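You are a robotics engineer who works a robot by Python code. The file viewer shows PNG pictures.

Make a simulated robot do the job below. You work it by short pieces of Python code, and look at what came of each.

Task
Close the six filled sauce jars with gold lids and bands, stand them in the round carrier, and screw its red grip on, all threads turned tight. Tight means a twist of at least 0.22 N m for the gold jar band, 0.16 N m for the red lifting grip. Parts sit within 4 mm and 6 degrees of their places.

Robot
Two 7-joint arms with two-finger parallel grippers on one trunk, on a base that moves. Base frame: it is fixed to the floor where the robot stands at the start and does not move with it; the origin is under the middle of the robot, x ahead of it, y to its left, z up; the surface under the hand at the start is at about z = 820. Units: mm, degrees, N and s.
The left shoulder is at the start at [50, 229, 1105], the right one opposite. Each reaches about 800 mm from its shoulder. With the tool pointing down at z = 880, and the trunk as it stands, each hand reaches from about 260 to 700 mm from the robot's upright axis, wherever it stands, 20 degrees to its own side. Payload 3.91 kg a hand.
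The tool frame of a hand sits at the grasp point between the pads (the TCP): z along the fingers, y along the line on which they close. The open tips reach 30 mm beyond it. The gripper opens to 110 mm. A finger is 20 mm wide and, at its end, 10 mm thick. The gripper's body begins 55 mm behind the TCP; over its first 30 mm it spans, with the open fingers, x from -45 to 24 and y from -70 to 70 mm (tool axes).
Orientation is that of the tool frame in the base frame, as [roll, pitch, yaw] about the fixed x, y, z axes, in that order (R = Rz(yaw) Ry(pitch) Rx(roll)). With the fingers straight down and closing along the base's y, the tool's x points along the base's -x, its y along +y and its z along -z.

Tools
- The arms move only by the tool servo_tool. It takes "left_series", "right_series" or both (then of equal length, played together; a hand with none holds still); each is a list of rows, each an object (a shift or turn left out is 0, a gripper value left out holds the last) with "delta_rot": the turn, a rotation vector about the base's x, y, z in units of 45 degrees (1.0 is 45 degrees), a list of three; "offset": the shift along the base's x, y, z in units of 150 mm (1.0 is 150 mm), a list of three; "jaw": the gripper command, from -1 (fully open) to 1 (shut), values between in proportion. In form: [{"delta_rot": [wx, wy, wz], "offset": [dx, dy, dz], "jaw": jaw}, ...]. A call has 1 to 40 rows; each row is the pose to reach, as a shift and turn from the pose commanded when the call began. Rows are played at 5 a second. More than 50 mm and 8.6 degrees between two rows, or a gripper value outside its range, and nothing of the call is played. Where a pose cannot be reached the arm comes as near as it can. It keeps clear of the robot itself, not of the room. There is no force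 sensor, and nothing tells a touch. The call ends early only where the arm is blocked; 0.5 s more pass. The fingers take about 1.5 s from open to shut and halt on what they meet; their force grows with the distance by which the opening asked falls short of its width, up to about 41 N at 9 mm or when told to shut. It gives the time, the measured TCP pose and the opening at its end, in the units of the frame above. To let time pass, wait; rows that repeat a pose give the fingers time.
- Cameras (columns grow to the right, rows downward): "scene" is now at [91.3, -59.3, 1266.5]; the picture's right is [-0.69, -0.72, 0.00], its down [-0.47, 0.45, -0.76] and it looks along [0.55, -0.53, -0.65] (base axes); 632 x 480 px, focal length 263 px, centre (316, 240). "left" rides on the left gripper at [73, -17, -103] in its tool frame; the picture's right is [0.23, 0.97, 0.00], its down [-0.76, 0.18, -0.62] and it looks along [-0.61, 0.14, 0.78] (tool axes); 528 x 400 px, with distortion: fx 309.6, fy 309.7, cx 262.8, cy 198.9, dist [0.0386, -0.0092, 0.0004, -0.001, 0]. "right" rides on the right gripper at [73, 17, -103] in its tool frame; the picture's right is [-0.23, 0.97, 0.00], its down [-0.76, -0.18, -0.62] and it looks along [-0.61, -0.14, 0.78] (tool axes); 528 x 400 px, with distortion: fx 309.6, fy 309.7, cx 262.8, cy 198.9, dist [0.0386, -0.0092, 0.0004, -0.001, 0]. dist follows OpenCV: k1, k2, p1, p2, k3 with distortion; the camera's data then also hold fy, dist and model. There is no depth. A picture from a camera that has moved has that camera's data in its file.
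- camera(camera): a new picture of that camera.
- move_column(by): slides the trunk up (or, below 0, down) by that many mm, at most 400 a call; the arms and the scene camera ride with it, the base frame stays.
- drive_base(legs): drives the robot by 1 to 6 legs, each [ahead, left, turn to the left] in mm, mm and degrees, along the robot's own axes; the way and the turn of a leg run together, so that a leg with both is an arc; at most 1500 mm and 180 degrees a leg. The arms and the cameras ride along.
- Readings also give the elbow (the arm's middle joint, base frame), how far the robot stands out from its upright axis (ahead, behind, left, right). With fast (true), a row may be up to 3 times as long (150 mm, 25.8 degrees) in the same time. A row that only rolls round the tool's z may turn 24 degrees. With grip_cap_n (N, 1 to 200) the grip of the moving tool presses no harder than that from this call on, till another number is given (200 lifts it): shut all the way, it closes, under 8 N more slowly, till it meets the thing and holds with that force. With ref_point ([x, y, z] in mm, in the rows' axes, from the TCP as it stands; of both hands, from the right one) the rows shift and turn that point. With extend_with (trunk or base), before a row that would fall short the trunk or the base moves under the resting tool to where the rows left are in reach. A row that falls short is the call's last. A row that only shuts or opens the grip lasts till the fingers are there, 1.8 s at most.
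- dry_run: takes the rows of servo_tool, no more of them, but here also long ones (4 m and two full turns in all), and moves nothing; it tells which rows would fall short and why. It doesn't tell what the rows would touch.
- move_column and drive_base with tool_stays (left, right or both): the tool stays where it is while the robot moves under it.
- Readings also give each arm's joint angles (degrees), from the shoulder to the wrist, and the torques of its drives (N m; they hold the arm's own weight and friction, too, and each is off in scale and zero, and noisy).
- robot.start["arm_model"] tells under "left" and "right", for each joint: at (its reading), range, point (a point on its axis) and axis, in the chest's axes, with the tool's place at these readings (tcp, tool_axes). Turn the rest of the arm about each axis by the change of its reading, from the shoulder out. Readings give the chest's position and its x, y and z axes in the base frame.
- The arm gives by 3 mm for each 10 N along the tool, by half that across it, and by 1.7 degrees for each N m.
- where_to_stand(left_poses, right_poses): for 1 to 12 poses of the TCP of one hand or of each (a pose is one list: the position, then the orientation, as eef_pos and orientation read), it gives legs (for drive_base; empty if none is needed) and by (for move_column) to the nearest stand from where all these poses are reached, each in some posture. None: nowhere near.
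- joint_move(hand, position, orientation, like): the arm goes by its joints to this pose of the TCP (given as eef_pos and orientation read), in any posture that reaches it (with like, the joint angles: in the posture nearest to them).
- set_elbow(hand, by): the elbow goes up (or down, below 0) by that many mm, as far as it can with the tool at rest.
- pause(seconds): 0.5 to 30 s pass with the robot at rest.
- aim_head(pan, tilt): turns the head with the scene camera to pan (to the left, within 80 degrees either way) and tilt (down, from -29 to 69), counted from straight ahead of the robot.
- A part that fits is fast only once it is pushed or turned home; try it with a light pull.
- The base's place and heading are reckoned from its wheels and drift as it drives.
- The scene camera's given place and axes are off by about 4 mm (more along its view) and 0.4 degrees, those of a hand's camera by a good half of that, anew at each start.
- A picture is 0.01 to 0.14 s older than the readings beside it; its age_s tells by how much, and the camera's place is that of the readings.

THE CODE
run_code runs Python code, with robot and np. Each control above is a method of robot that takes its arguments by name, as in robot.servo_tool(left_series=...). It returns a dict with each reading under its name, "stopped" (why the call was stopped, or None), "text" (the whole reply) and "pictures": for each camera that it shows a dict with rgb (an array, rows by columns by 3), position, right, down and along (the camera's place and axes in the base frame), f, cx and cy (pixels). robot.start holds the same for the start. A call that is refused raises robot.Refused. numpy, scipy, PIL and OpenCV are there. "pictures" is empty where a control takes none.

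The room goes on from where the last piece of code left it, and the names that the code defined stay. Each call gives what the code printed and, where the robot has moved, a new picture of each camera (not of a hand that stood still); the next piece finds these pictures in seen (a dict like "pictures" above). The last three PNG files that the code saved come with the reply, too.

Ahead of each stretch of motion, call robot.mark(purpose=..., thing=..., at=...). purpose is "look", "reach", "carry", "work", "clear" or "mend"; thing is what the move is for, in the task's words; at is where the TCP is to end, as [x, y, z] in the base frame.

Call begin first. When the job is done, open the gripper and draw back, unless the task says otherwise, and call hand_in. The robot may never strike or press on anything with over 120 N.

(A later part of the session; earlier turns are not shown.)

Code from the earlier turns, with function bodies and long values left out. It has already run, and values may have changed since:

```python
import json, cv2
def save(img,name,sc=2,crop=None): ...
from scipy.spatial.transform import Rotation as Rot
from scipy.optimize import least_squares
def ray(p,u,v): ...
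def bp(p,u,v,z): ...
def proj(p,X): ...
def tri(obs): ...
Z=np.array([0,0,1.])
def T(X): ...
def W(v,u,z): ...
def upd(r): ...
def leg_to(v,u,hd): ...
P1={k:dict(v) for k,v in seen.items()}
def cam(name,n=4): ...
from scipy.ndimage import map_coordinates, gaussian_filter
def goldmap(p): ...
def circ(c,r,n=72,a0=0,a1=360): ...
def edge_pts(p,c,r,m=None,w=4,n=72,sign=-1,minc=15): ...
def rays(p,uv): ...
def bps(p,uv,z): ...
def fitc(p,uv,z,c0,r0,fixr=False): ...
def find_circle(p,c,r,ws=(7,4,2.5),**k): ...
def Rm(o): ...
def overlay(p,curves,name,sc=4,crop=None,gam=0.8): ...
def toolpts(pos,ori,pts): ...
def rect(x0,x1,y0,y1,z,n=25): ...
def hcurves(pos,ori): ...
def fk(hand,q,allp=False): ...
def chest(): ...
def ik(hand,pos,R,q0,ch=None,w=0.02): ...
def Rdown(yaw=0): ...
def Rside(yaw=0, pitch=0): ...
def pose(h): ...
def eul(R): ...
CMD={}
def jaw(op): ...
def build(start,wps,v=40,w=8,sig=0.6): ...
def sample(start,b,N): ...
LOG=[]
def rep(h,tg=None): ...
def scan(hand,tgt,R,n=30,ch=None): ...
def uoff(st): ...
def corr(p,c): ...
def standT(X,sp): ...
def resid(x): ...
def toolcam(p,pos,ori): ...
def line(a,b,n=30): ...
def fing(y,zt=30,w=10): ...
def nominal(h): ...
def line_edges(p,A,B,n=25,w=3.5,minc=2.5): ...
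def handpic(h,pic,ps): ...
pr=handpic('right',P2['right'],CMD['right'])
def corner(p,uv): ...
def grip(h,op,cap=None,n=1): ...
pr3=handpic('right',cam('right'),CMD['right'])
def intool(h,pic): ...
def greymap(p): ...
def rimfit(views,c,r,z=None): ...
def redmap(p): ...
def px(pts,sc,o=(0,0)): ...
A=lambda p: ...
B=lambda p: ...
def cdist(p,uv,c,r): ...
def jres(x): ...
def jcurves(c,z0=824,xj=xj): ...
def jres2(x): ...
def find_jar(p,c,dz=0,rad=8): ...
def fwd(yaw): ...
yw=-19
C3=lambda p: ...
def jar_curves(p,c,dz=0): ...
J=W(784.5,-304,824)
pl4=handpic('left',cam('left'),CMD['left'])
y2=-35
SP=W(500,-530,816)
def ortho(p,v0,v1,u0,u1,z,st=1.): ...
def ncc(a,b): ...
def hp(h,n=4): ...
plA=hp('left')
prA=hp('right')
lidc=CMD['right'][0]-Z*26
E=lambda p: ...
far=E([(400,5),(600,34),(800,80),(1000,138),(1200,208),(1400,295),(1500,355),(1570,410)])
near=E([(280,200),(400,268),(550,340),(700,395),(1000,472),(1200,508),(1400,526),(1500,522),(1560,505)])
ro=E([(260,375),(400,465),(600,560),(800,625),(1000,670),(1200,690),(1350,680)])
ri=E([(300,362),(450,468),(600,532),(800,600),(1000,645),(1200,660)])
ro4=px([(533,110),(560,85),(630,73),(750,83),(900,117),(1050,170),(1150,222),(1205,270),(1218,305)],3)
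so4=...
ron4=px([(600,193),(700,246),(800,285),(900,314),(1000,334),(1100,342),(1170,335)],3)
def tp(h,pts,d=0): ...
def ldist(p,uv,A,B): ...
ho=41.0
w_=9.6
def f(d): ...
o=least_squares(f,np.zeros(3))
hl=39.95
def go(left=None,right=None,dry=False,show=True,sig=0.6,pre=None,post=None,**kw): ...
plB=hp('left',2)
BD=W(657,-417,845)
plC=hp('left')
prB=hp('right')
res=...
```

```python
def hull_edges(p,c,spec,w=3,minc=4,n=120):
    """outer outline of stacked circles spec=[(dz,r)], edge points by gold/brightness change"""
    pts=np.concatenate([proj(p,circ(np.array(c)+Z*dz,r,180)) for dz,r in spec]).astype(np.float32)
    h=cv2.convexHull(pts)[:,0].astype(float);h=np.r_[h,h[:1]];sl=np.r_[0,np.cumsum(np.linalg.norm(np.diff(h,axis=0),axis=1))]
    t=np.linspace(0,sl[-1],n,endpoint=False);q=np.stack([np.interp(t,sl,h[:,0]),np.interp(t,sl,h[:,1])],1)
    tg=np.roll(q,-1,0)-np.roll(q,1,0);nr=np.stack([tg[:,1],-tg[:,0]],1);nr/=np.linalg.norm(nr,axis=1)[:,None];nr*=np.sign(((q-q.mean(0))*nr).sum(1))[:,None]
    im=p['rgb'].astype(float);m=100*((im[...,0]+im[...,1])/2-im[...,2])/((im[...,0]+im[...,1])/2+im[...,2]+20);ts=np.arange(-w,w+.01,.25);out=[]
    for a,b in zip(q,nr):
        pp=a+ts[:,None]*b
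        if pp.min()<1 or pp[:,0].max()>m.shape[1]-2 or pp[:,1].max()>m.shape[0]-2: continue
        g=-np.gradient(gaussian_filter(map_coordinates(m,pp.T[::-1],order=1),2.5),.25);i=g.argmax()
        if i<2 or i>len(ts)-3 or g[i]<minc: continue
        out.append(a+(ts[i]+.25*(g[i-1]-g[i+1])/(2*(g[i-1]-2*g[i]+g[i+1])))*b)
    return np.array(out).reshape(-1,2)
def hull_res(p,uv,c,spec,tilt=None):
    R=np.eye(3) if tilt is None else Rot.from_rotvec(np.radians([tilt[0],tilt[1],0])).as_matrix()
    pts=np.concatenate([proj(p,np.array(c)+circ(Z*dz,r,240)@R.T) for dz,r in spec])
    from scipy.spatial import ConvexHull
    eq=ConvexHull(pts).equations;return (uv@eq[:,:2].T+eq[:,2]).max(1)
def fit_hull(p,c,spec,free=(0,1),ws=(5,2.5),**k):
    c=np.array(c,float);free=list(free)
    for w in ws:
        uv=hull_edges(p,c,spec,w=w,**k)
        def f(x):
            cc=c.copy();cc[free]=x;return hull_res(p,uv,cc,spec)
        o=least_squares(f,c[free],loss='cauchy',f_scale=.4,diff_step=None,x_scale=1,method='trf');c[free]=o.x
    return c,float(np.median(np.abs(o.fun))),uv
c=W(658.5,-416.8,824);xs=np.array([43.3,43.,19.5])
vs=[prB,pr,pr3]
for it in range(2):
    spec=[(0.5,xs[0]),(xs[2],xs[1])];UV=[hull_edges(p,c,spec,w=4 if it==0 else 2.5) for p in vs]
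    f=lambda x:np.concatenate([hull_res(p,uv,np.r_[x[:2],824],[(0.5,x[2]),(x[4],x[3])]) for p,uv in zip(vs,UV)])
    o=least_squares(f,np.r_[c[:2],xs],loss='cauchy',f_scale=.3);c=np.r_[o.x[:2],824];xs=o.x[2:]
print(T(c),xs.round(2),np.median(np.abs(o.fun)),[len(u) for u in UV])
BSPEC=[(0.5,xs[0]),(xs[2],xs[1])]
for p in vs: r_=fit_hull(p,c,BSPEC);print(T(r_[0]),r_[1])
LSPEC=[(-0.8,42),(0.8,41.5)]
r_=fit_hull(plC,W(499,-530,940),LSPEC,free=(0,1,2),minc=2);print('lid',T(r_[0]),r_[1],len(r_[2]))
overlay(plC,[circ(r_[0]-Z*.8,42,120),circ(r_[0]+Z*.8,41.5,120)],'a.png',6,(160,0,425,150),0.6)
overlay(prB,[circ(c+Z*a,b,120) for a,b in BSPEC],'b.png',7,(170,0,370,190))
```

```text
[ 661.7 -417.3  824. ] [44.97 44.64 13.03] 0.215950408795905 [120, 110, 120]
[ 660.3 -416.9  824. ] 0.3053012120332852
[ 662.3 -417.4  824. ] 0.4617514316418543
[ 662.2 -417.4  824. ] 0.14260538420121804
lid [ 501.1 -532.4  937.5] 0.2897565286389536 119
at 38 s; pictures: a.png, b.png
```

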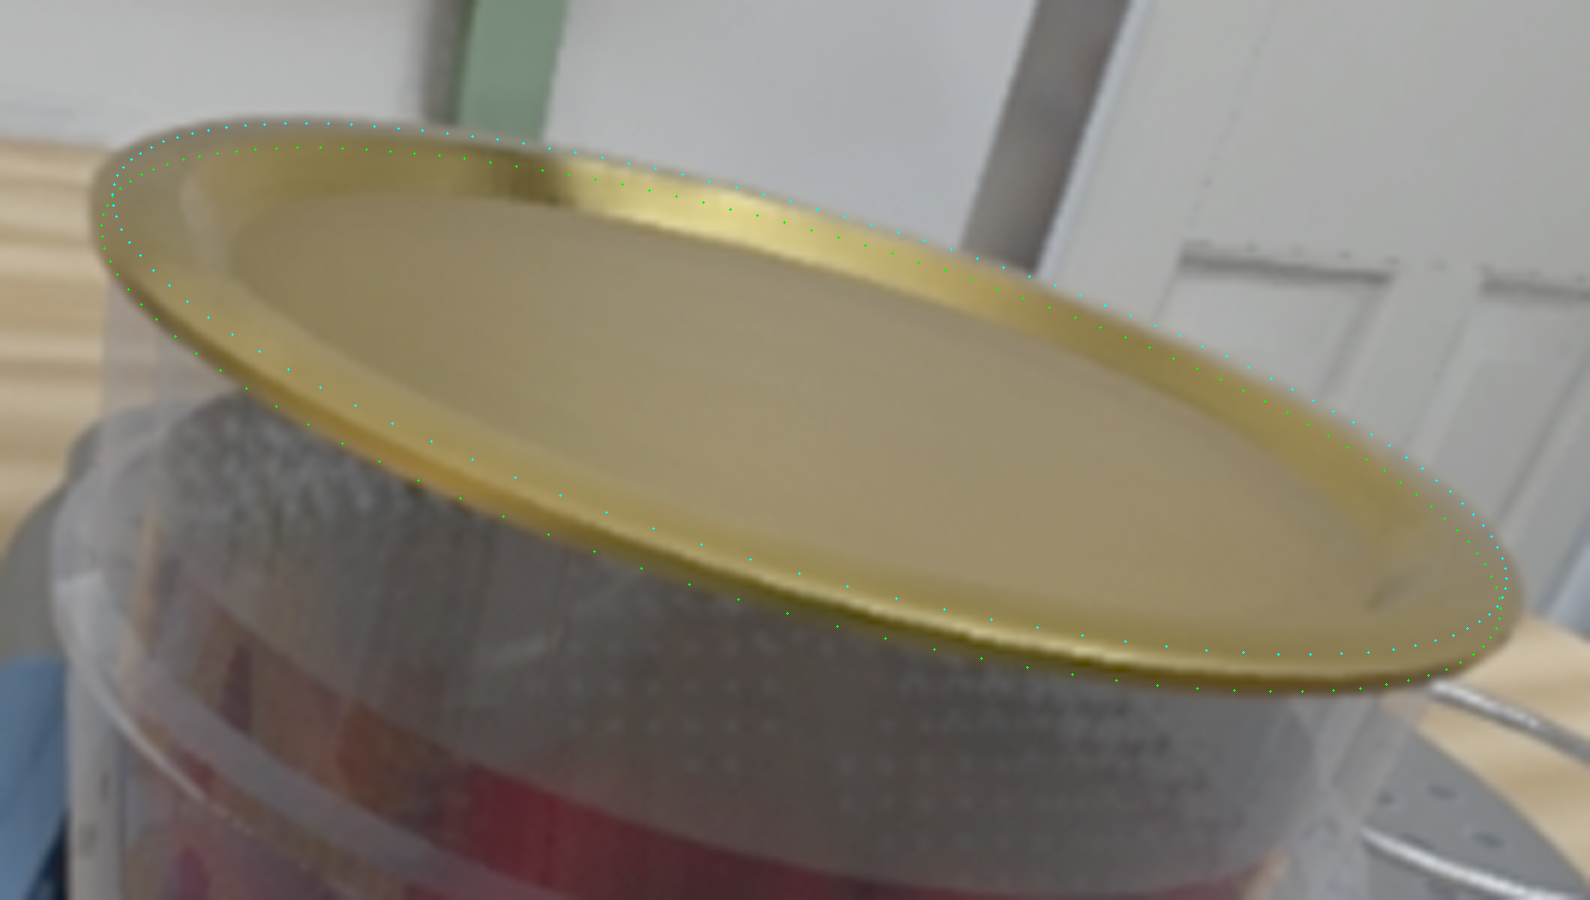

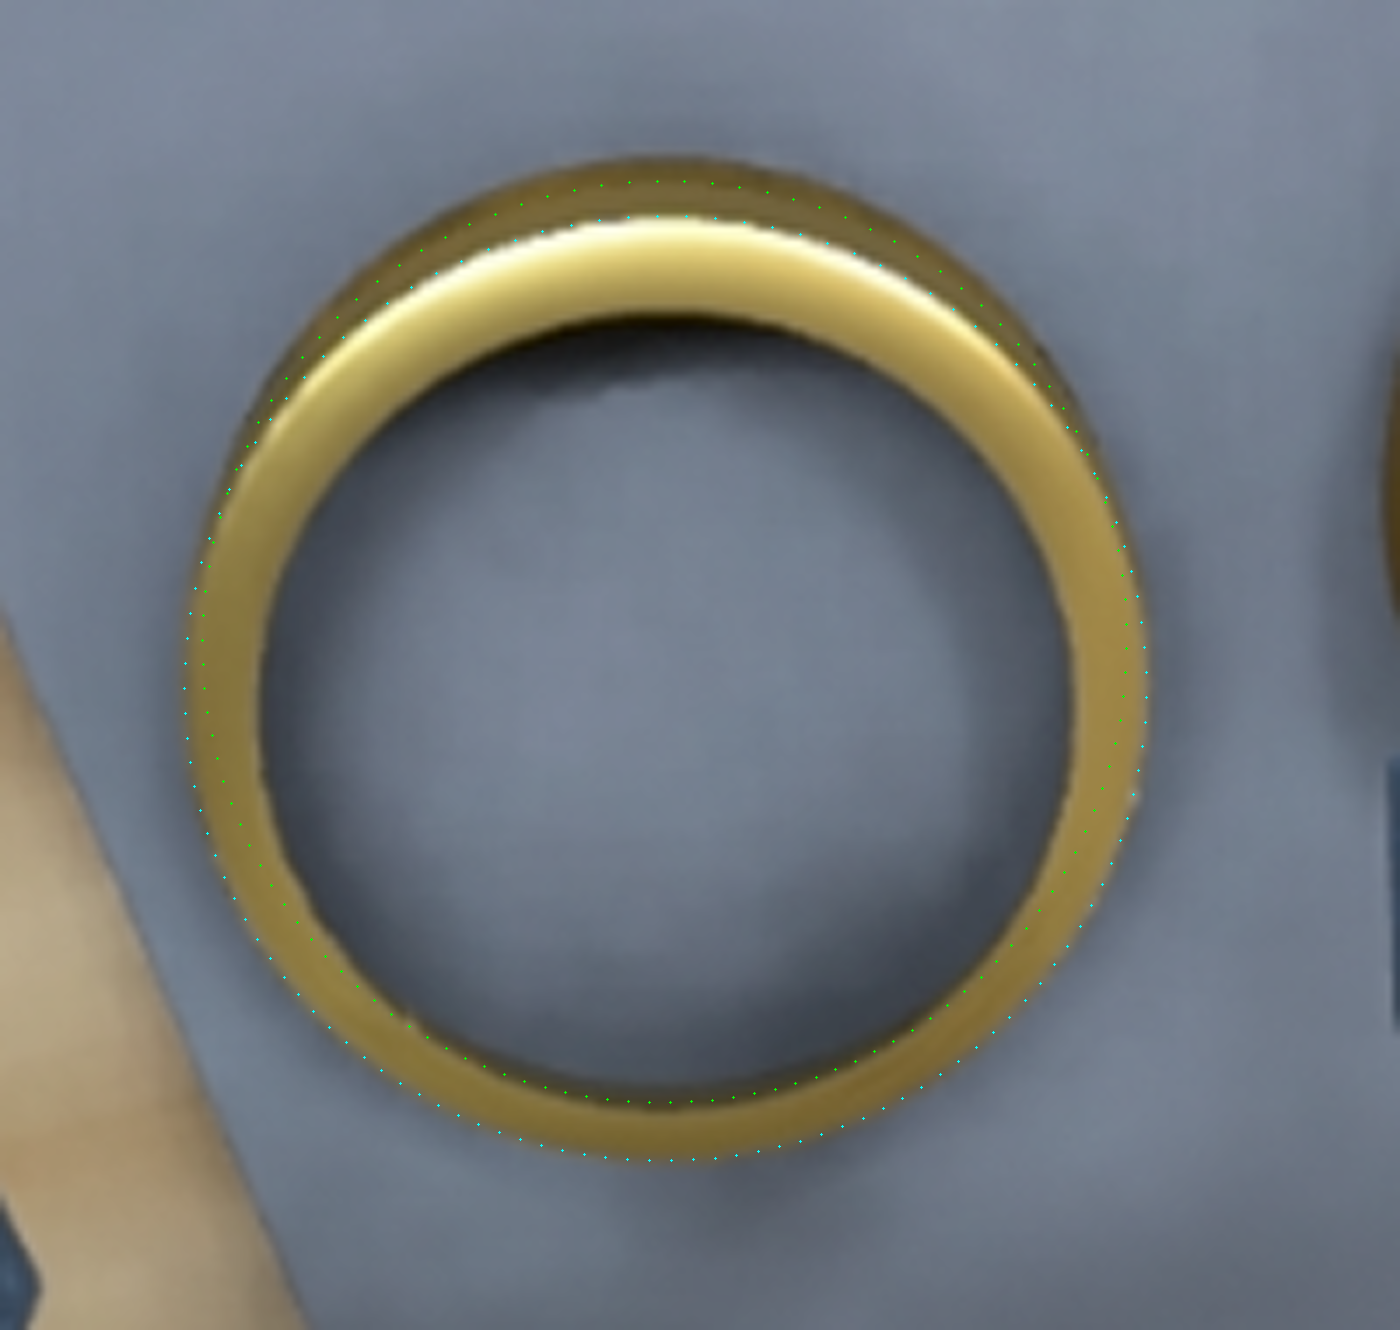

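```python
from scipy.spatial import ConvexHull
def hull_edges(p,c,spec,w=3,minc=6,n=120,tilt=None):
    pts=np.concatenate([proj(p,circ(np.array(c)+Z*dz,r,180)) for dz,r in spec])
    h=pts[ConvexHull(pts).vertices];h=np.r_[h,h[:1]];sl=np.r_[0,np.cumsum(np.linalg.norm(np.diff(h,axis=0),axis=1))]
    t=np.linspace(0,sl[-1],n,endpoint=False);q=np.stack([np.interp(t,sl,h[:,0]),np.interp(t,sl,h[:,1])],1)
    tg=np.roll(q,-1,0)-np.roll(q,1,0);nr=np.stack([tg[:,1],-tg[:,0]],1);nr/=np.linalg.norm(nr,axis=1)[:,None];nr*=np.sign(((q-q.mean(0))*nr).sum(1))[:,None]
    im=p['rgb'].astype(float);ts=np.arange(-w,w+.01,.25);out=[]
    for a,b in zip(q,nr):
        pp=a+ts[:,None]*b
        if pp.min()<1 or pp[:,0].max()>im.shape[1]-2 or pp[:,1].max()>im.shape[0]-2: continue
        pr_=np.stack([gaussian_filter(map_coordinates(im[...,k],pp.T[::-1],order=1),2) for k in range(3)],1)
        G=np.gradient(pr_,.25,axis=0);g=np.linalg.norm(G,axis=1)
        gold=(pr_[:,0]+pr_[:,1])/2-pr_[:,2]
        pk=[i for i in range(2,len(ts)-2) if g[i]>=g[i-1] and g[i]>g[i+1] and g[i]>max(minc,.3*g.max()) and gold[max(0,i-6)]>gold[min(len(ts)-1,i+6)]+2]
        if not pk: continue
        i=pk[-1];out.append(a+(ts[i]+.25*(g[i-1]-g[i+1])/(2*(g[i-1]-2*g[i]+g[i+1])))*b)
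    return np.array(out).reshape(-1,2)
c=W(659,-417,824);xs=np.array([44.,43.5,18,1.])
vs=[prB,pr,pr3,P1['left']][:3]
for it in range(3):
    spec=[(xs[3],xs[0]),(xs[2],xs[1])];UV=[hull_edges(p,c,spec,w=4 if it==0 else 2.5) for p in vs]
    f=lambda x:np.concatenate([hull_res(p,uv,np.r_[x[:2],824],[(x[5],x[2]),(x[4],x[3])]) for p,uv in zip(vs,UV)])
    o=least_squares(f,np.r_[c[:2],xs],loss='cauchy',f_scale=.3);c=np.r_[o.x[:2],824];xs=o.x[2:]
print(T(c),xs.round(2),np.median(np.abs(o.fun)),[len(u) for u in UV])
BSPEC=[(xs[3],xs[0]),(xs[2],xs[1])]
for p in vs: r_=fit_hull(p,c,BSPEC);print(T(r_[0]),r_[1])
cB=c.copy()
cl=W(499,-530,938)
uv=hull_edges(plC,cl,LSPEC,w=5)
for it in range(2):
    o=least_squares(lambda x:hull_res(plC,uv,x[:3],[(-x[3],42),(x[3],x[4])]),np.r_[cl,.6,41.5],loss='cauchy',f_scale=.4);cl=o.x[:3];LS=[(-o.x[3],42),(o.x[3],o.x[4])]
    uv=hull_edges(plC,cl,LS,w=2.5)
print('lid',T(cl),o.x[3:],np.median(np.abs(o.fun)),len(uv))
overlay(plC,[circ(cl+Z*a,b,120) for a,b in LS],'a.png',6,(160,0,425,150),0.6)
overlay(prB,[circ(c+Z*a,b,120) for a,b in BSPEC],'b.png',7,(170,0,370,190))
```

```text
[ 661.3 -417.2  824. ] [46.16 44.24 14.59  1.79] 0.4343372985790097 [120, 113, 120]
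[ 661.1 -417.1  824. ] 0.1966425061939745
[ 662.6 -417.5  824. ] 0.6391913047099536
[ 661.9 -417.6  824. ] 0.24132108130328334
lid [ 497.8 -528.8  938.9] [ 0.53255214 40.45137834] 0.3215827774824831 107
at 38 s; pictures: a.png, b.png
```

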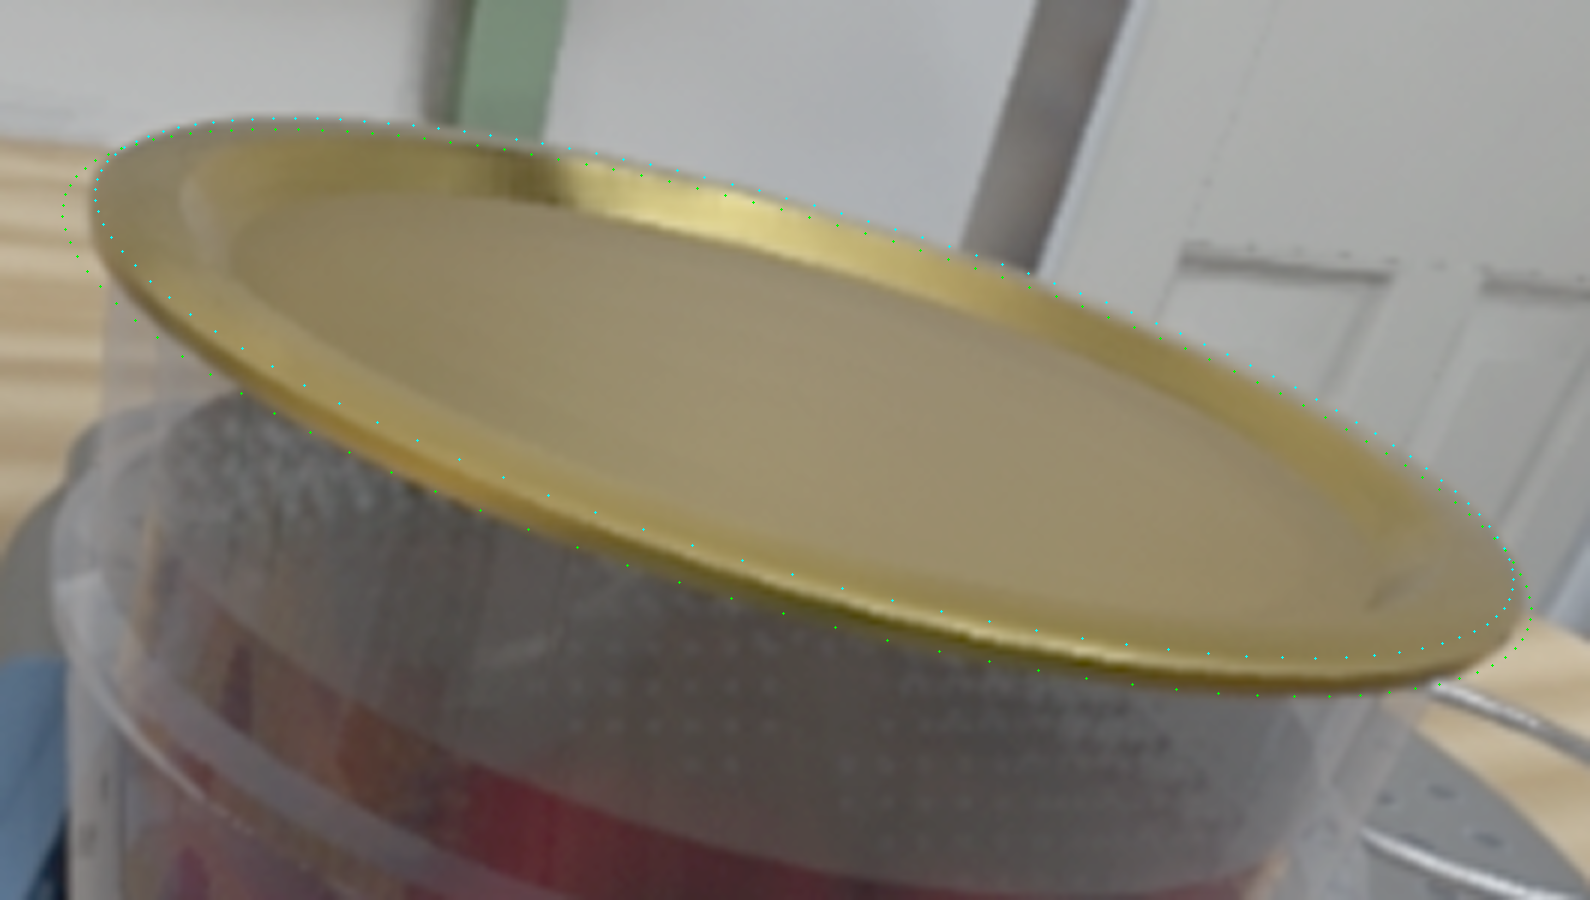

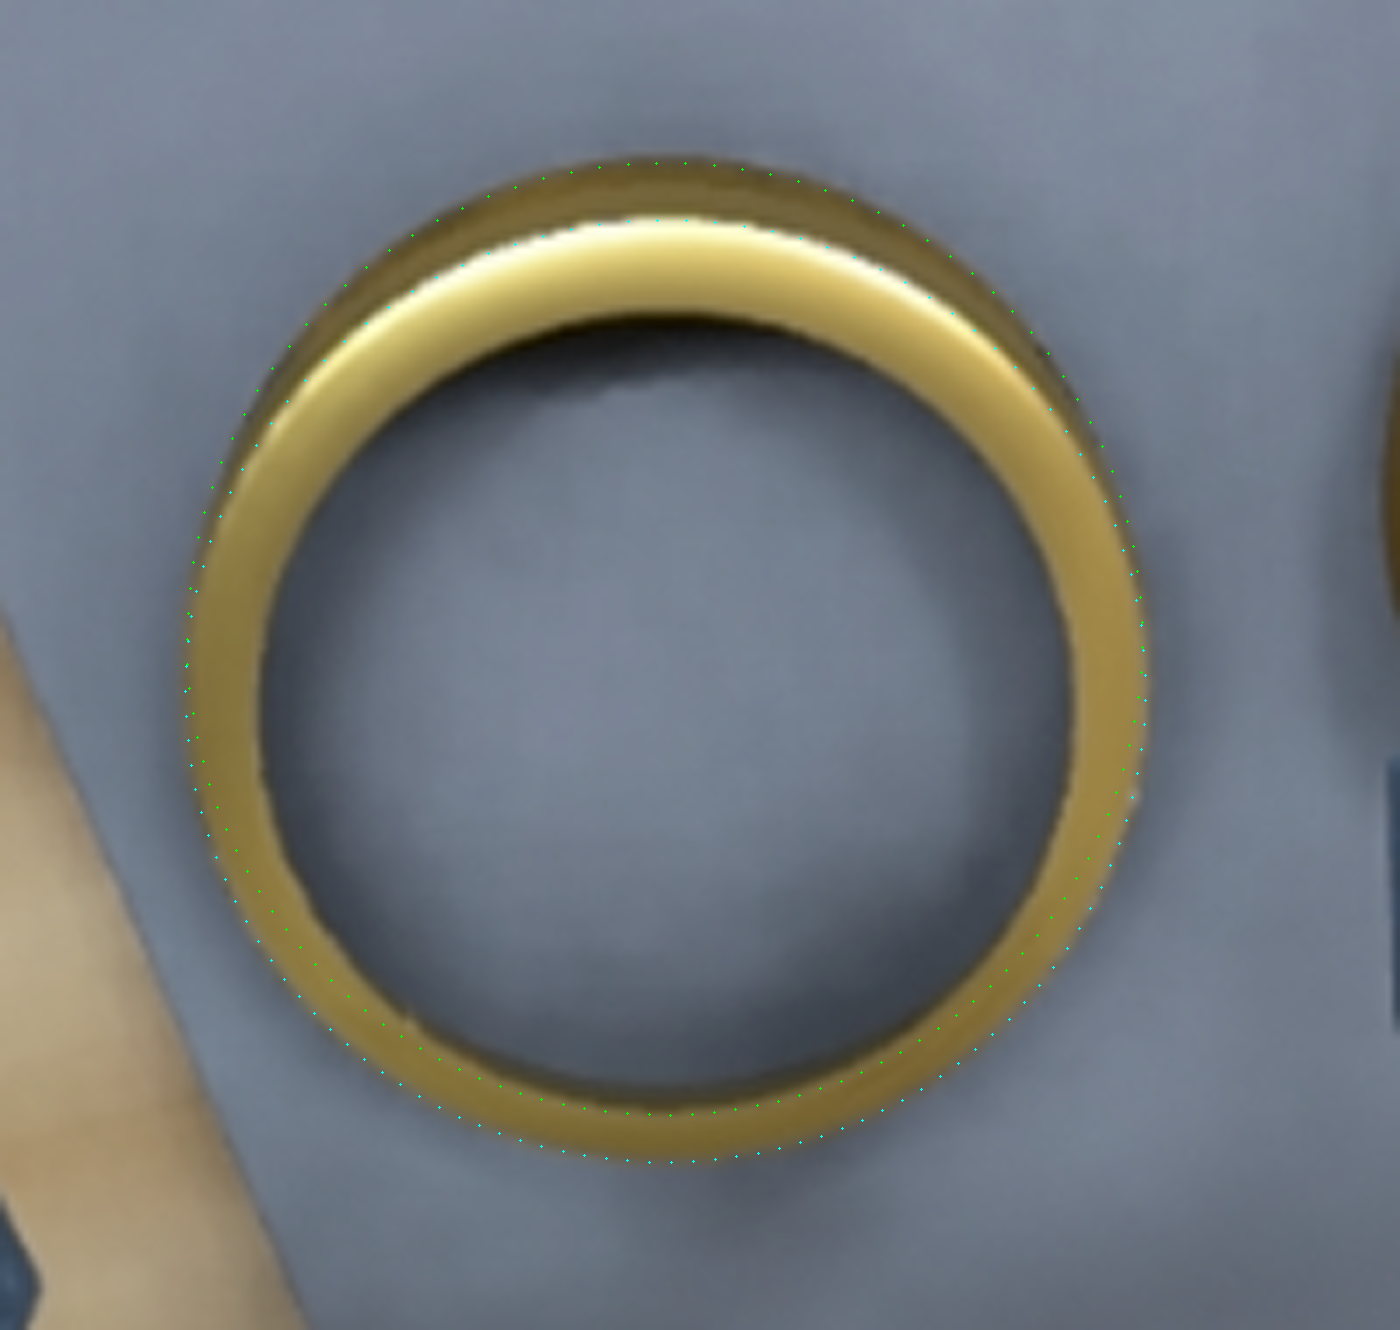

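```python
gB=W(660.7,-417,858)
go(right=[dict(p=gB+Z*25,op=101,v=28),dict(p=gB,v=12)])
prC=hp('right',3)
r_=fit_hull(prC,cB,BSPEC);print(T(r_[0]),r_[1])
for z in(840,842,844):
    res=find_circle(prC,np.r_[cB[:2],z],36.5,sign=1,minc=5);r2=find_circle(prB,np.r_[cB[:2],z],36.5,sign=1,minc=5);print(T(res[0]),res[1].round(2),res[2].round(2),T(r2[0]),r2[1].round(2))
overlay(prC,[circ(r_[0]+Z*a,b,120) for a,b in BSPEC],'a.png',5,(140,30,400,250))
```

```text
rows 6 t 39.4 stopped None
right [ 660.4 -416.2  860. ] err [-0.3  0.8  2. ] rot [ 0.1 -0.1 -0.2] open 99.8 q [89.0, 10.4, -100.4, 56.4, -84.9, 80.6, -133.6] elbow [ 441.7 -620.2 1097.5] tq [14.12, -0.45, 3.59, -1.09, -0.24, -0.22, 0.15]
[ 661. -417.  824.] 0.319840532536972
[ 660.4 -416.9  840. ] 37.37 0.08 [ 660.7 -417.   840. ] 37.48
[ 659.2 -416.6  842. ] 36.77 0.08 [ 659.9 -416.8  842. ] 37.1
[ 658.  -416.3  844. ] 36.16 0.08 [ 659.1 -416.7  844. ] 36.71
at 39 s; pictures: scene, right, left, a.png
```

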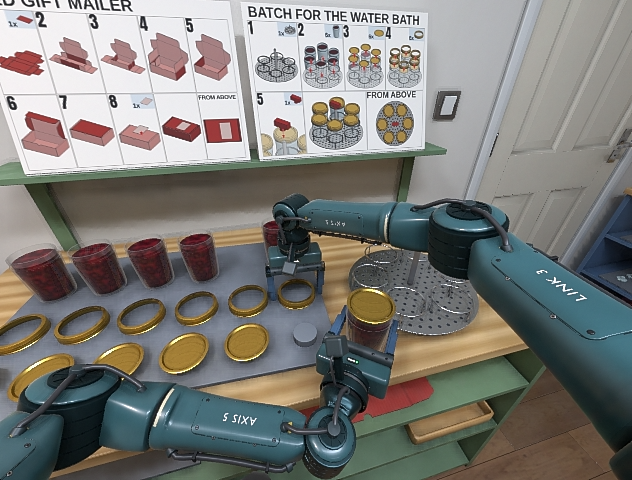

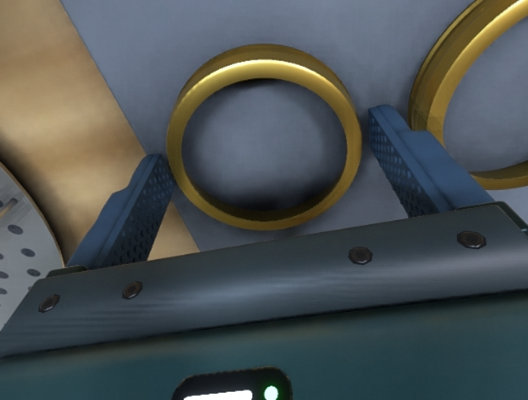

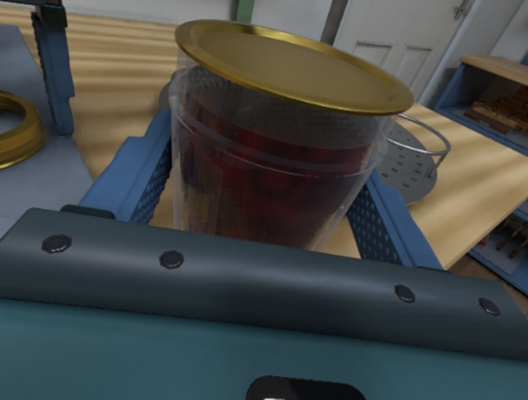

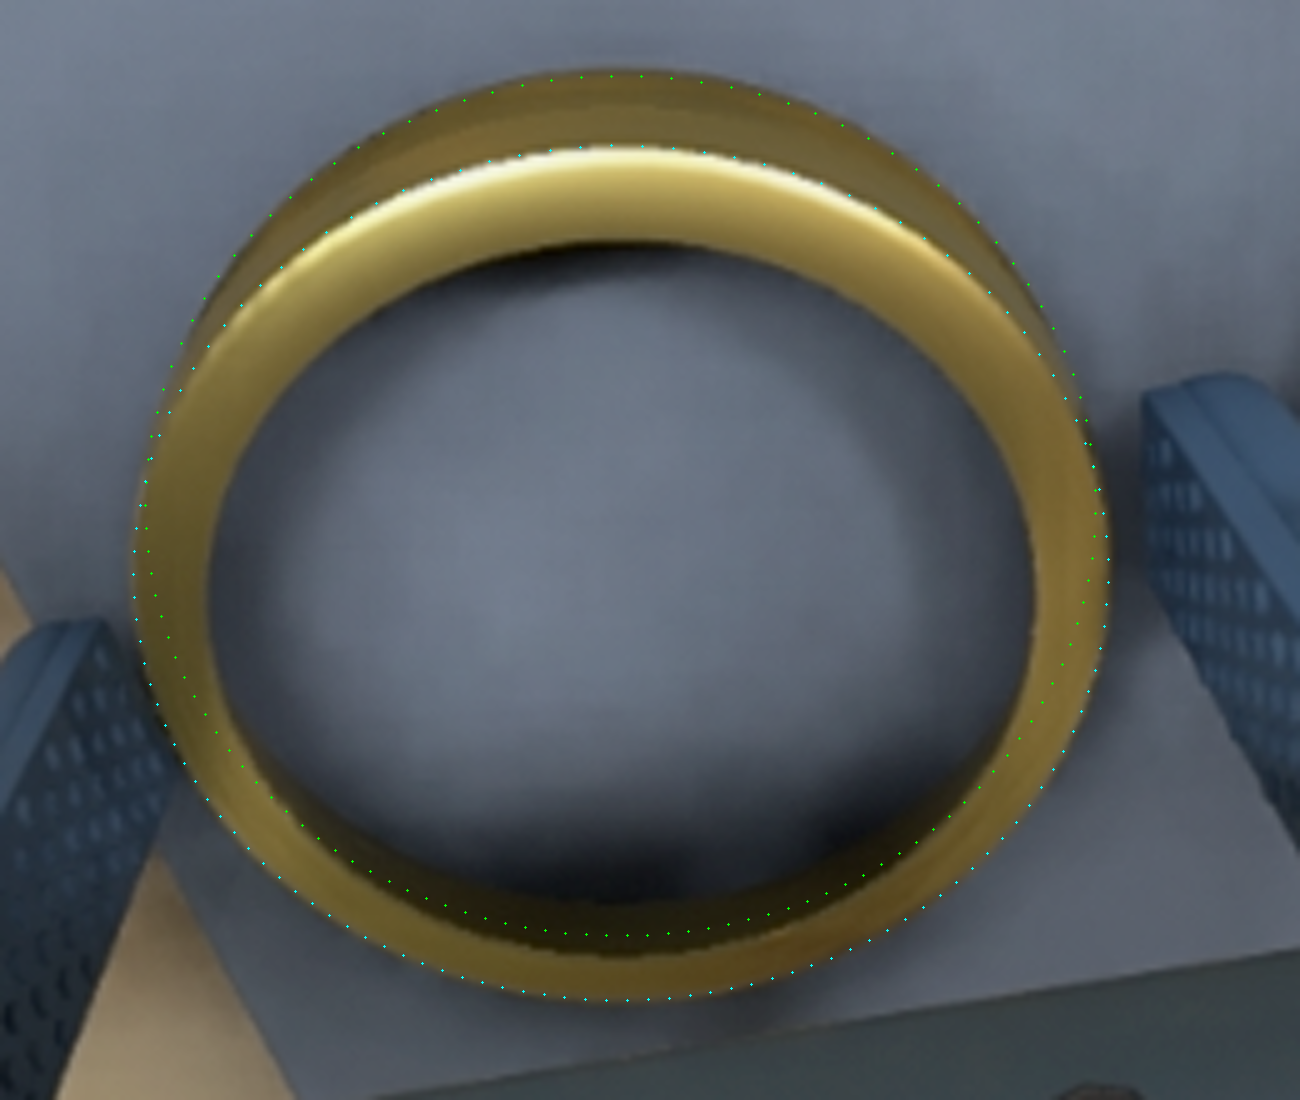

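```python
plD=hp('left',3);print(prC['given'],plD['given'],prB['given'])
ho=49.9
overlay(plD,[tp('right',fing(-ho,30,9.6)),tp('right',fing(-ho-10,30,9.6)),line(W(500,-478.3,824),W(800,-477,824),80),circ(W(661,-417,825.5),46,120),circ(W(661,-417,841),44,120)],'a.png',8,(0,20,130,180),0.6)
sp4=cam('scene');save(sp4['rgb'],'b.png',8,(220,180,400,330))
print([ (r['clock'],r['right_joint torques']) for r in LOG[-5:]])
```

```text
(array([ 1.4, -0.8,  1.5]), array([-0.1 , -0.09, -0.02])) (array([ 0.2, -0.7,  0.3]), array([-0.11, -0.16,  0.14])) (array([ 2. ,  0.8, -0.3]), array([-0.1 , -0.06, -0.04]))
[(32.6, [11.55, -0.98, 5.49, -1.58, -0.13, 0.0, 0.17]), (33.9, [11.29, -0.69, 5.37, -1.0, -0.2, -0.02, 0.24]), (34.9, [7.69, -1.9, 3.46, -0.88, -0.21, -0.09, 0.21]), (37.9, [16.41, 0.88, 4.76, -1.29, -0.21, -0.03, 0.27]), (39.4, [14.12, -0.45, 3.59, -1.09, -0.24, -0.22, 0.15])]
at 39 s; pictures: a.png, b.png
```

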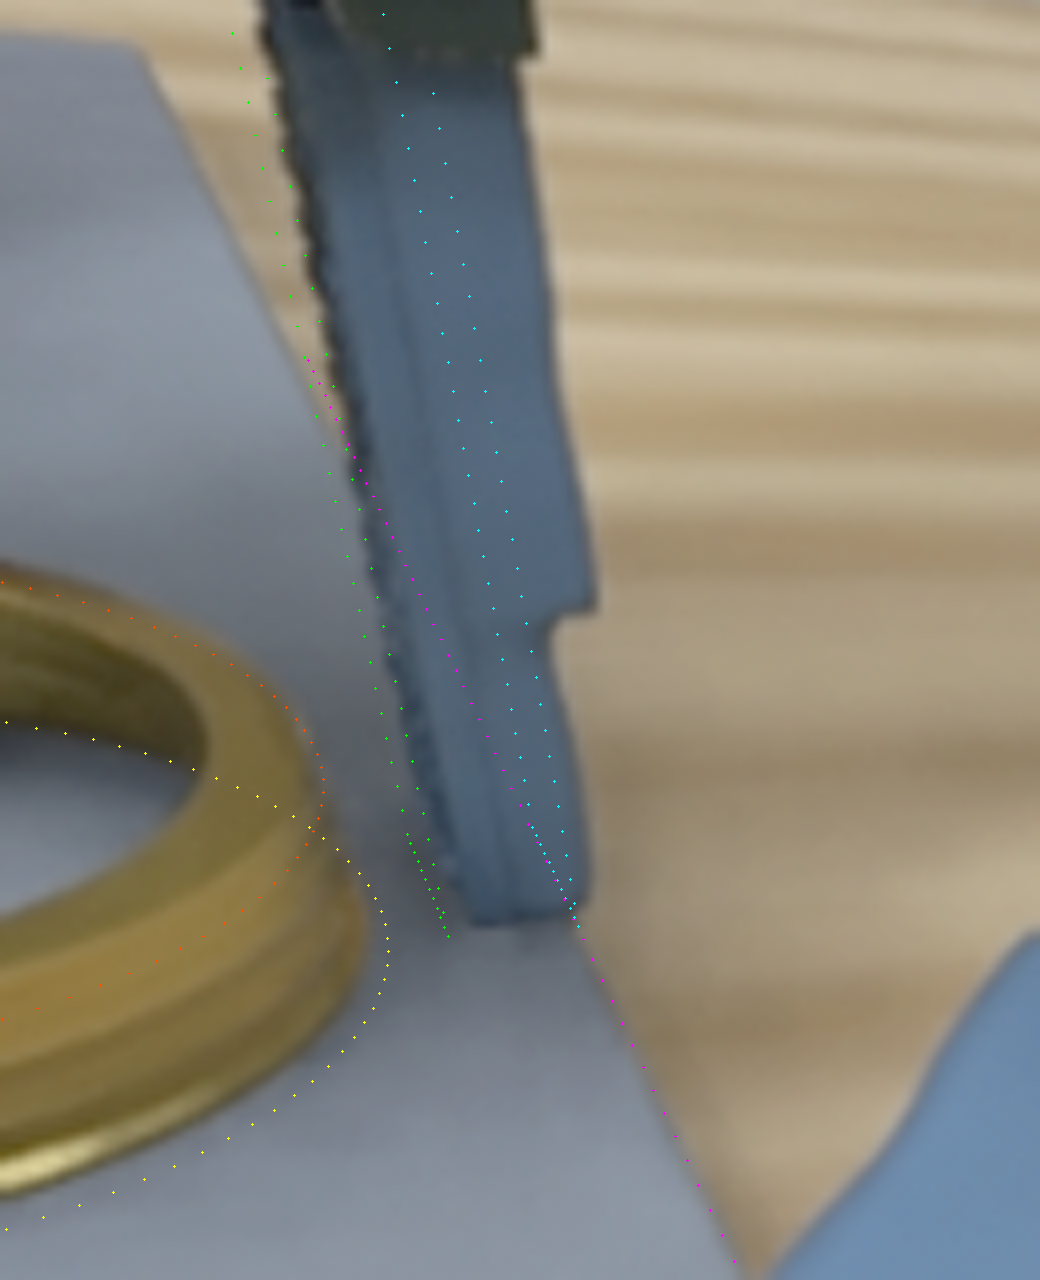

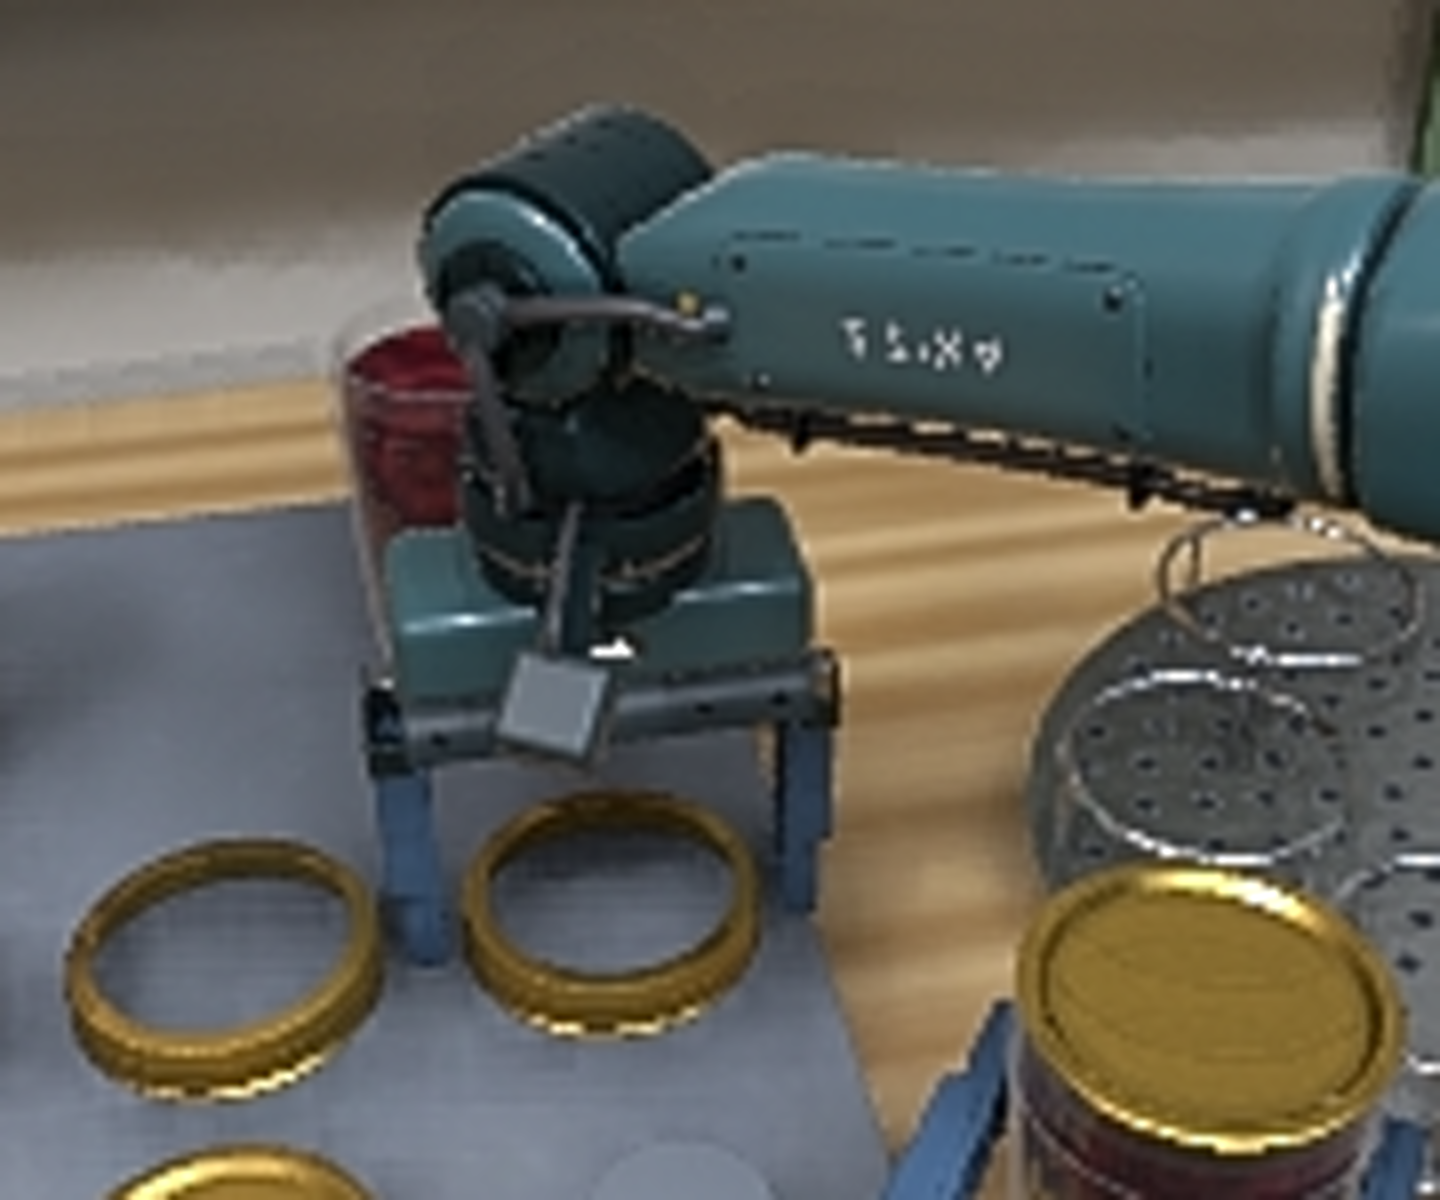

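```python
ZM=829.
gB=W(659.5,-417,861.5)
go(right=[dict(p=gB,v=4)],post={'right':0},grip_cap_n=20)
prD=hp('right',3)
cL=W(499.3,-530.2,938.5)
robot.mark(purpose='carry',thing='gold jar band',at=(cL+Z*22).tolist())
wp=[dict(p=gB+Z*45,v=22),dict(p=W(620,-445,985),v=35),dict(p=cL+Z*58,R=Rdown(48),v=30),dict(p=cL+Z*44,v=10)]
go(right=wp,dry=True)
go(right=wp)
prE=hp('right');plE=hp('left')
save(prE['rgb'],'a.png',5,(140,20,400,250));save((255*(plE['rgb']/255.)**.6).astype(np.uint8),'b.png',5,(130,0,450,150))
```

```text
rows 3 t 41.2 stopped None
right [ 659.5 -416.3  860.8] err [ 0.   0.7 -0.7] rot [ 0.1 -0.  -0.2] open 88.6 q [89.3, 10.7, -100.4, 56.9, -84.9, 80.8, -133.3] elbow [ 443.6 -617.  1097.5] tq [16.45, -0.85, 5.02, -1.4, -0.11, 0.07, 0.12]
15 every row is in reach
rows 15 t 44.4 stopped None
right [ 499.3 -530.6  983.7] err [-0.  -0.4  1.2] rot [-0.1  0.3  0.1] open 88.5 q [103.4, 46.6, -94.0, 111.3, -79.3, 92.3, -162.7] elbow [ 355.  -791.  1156.8] tq [11.12, -0.71, 5.23, -1.35, -0.18, -0.01, 0.23]
at 44 s; pictures: scene, right, left, a.png, b.png
```

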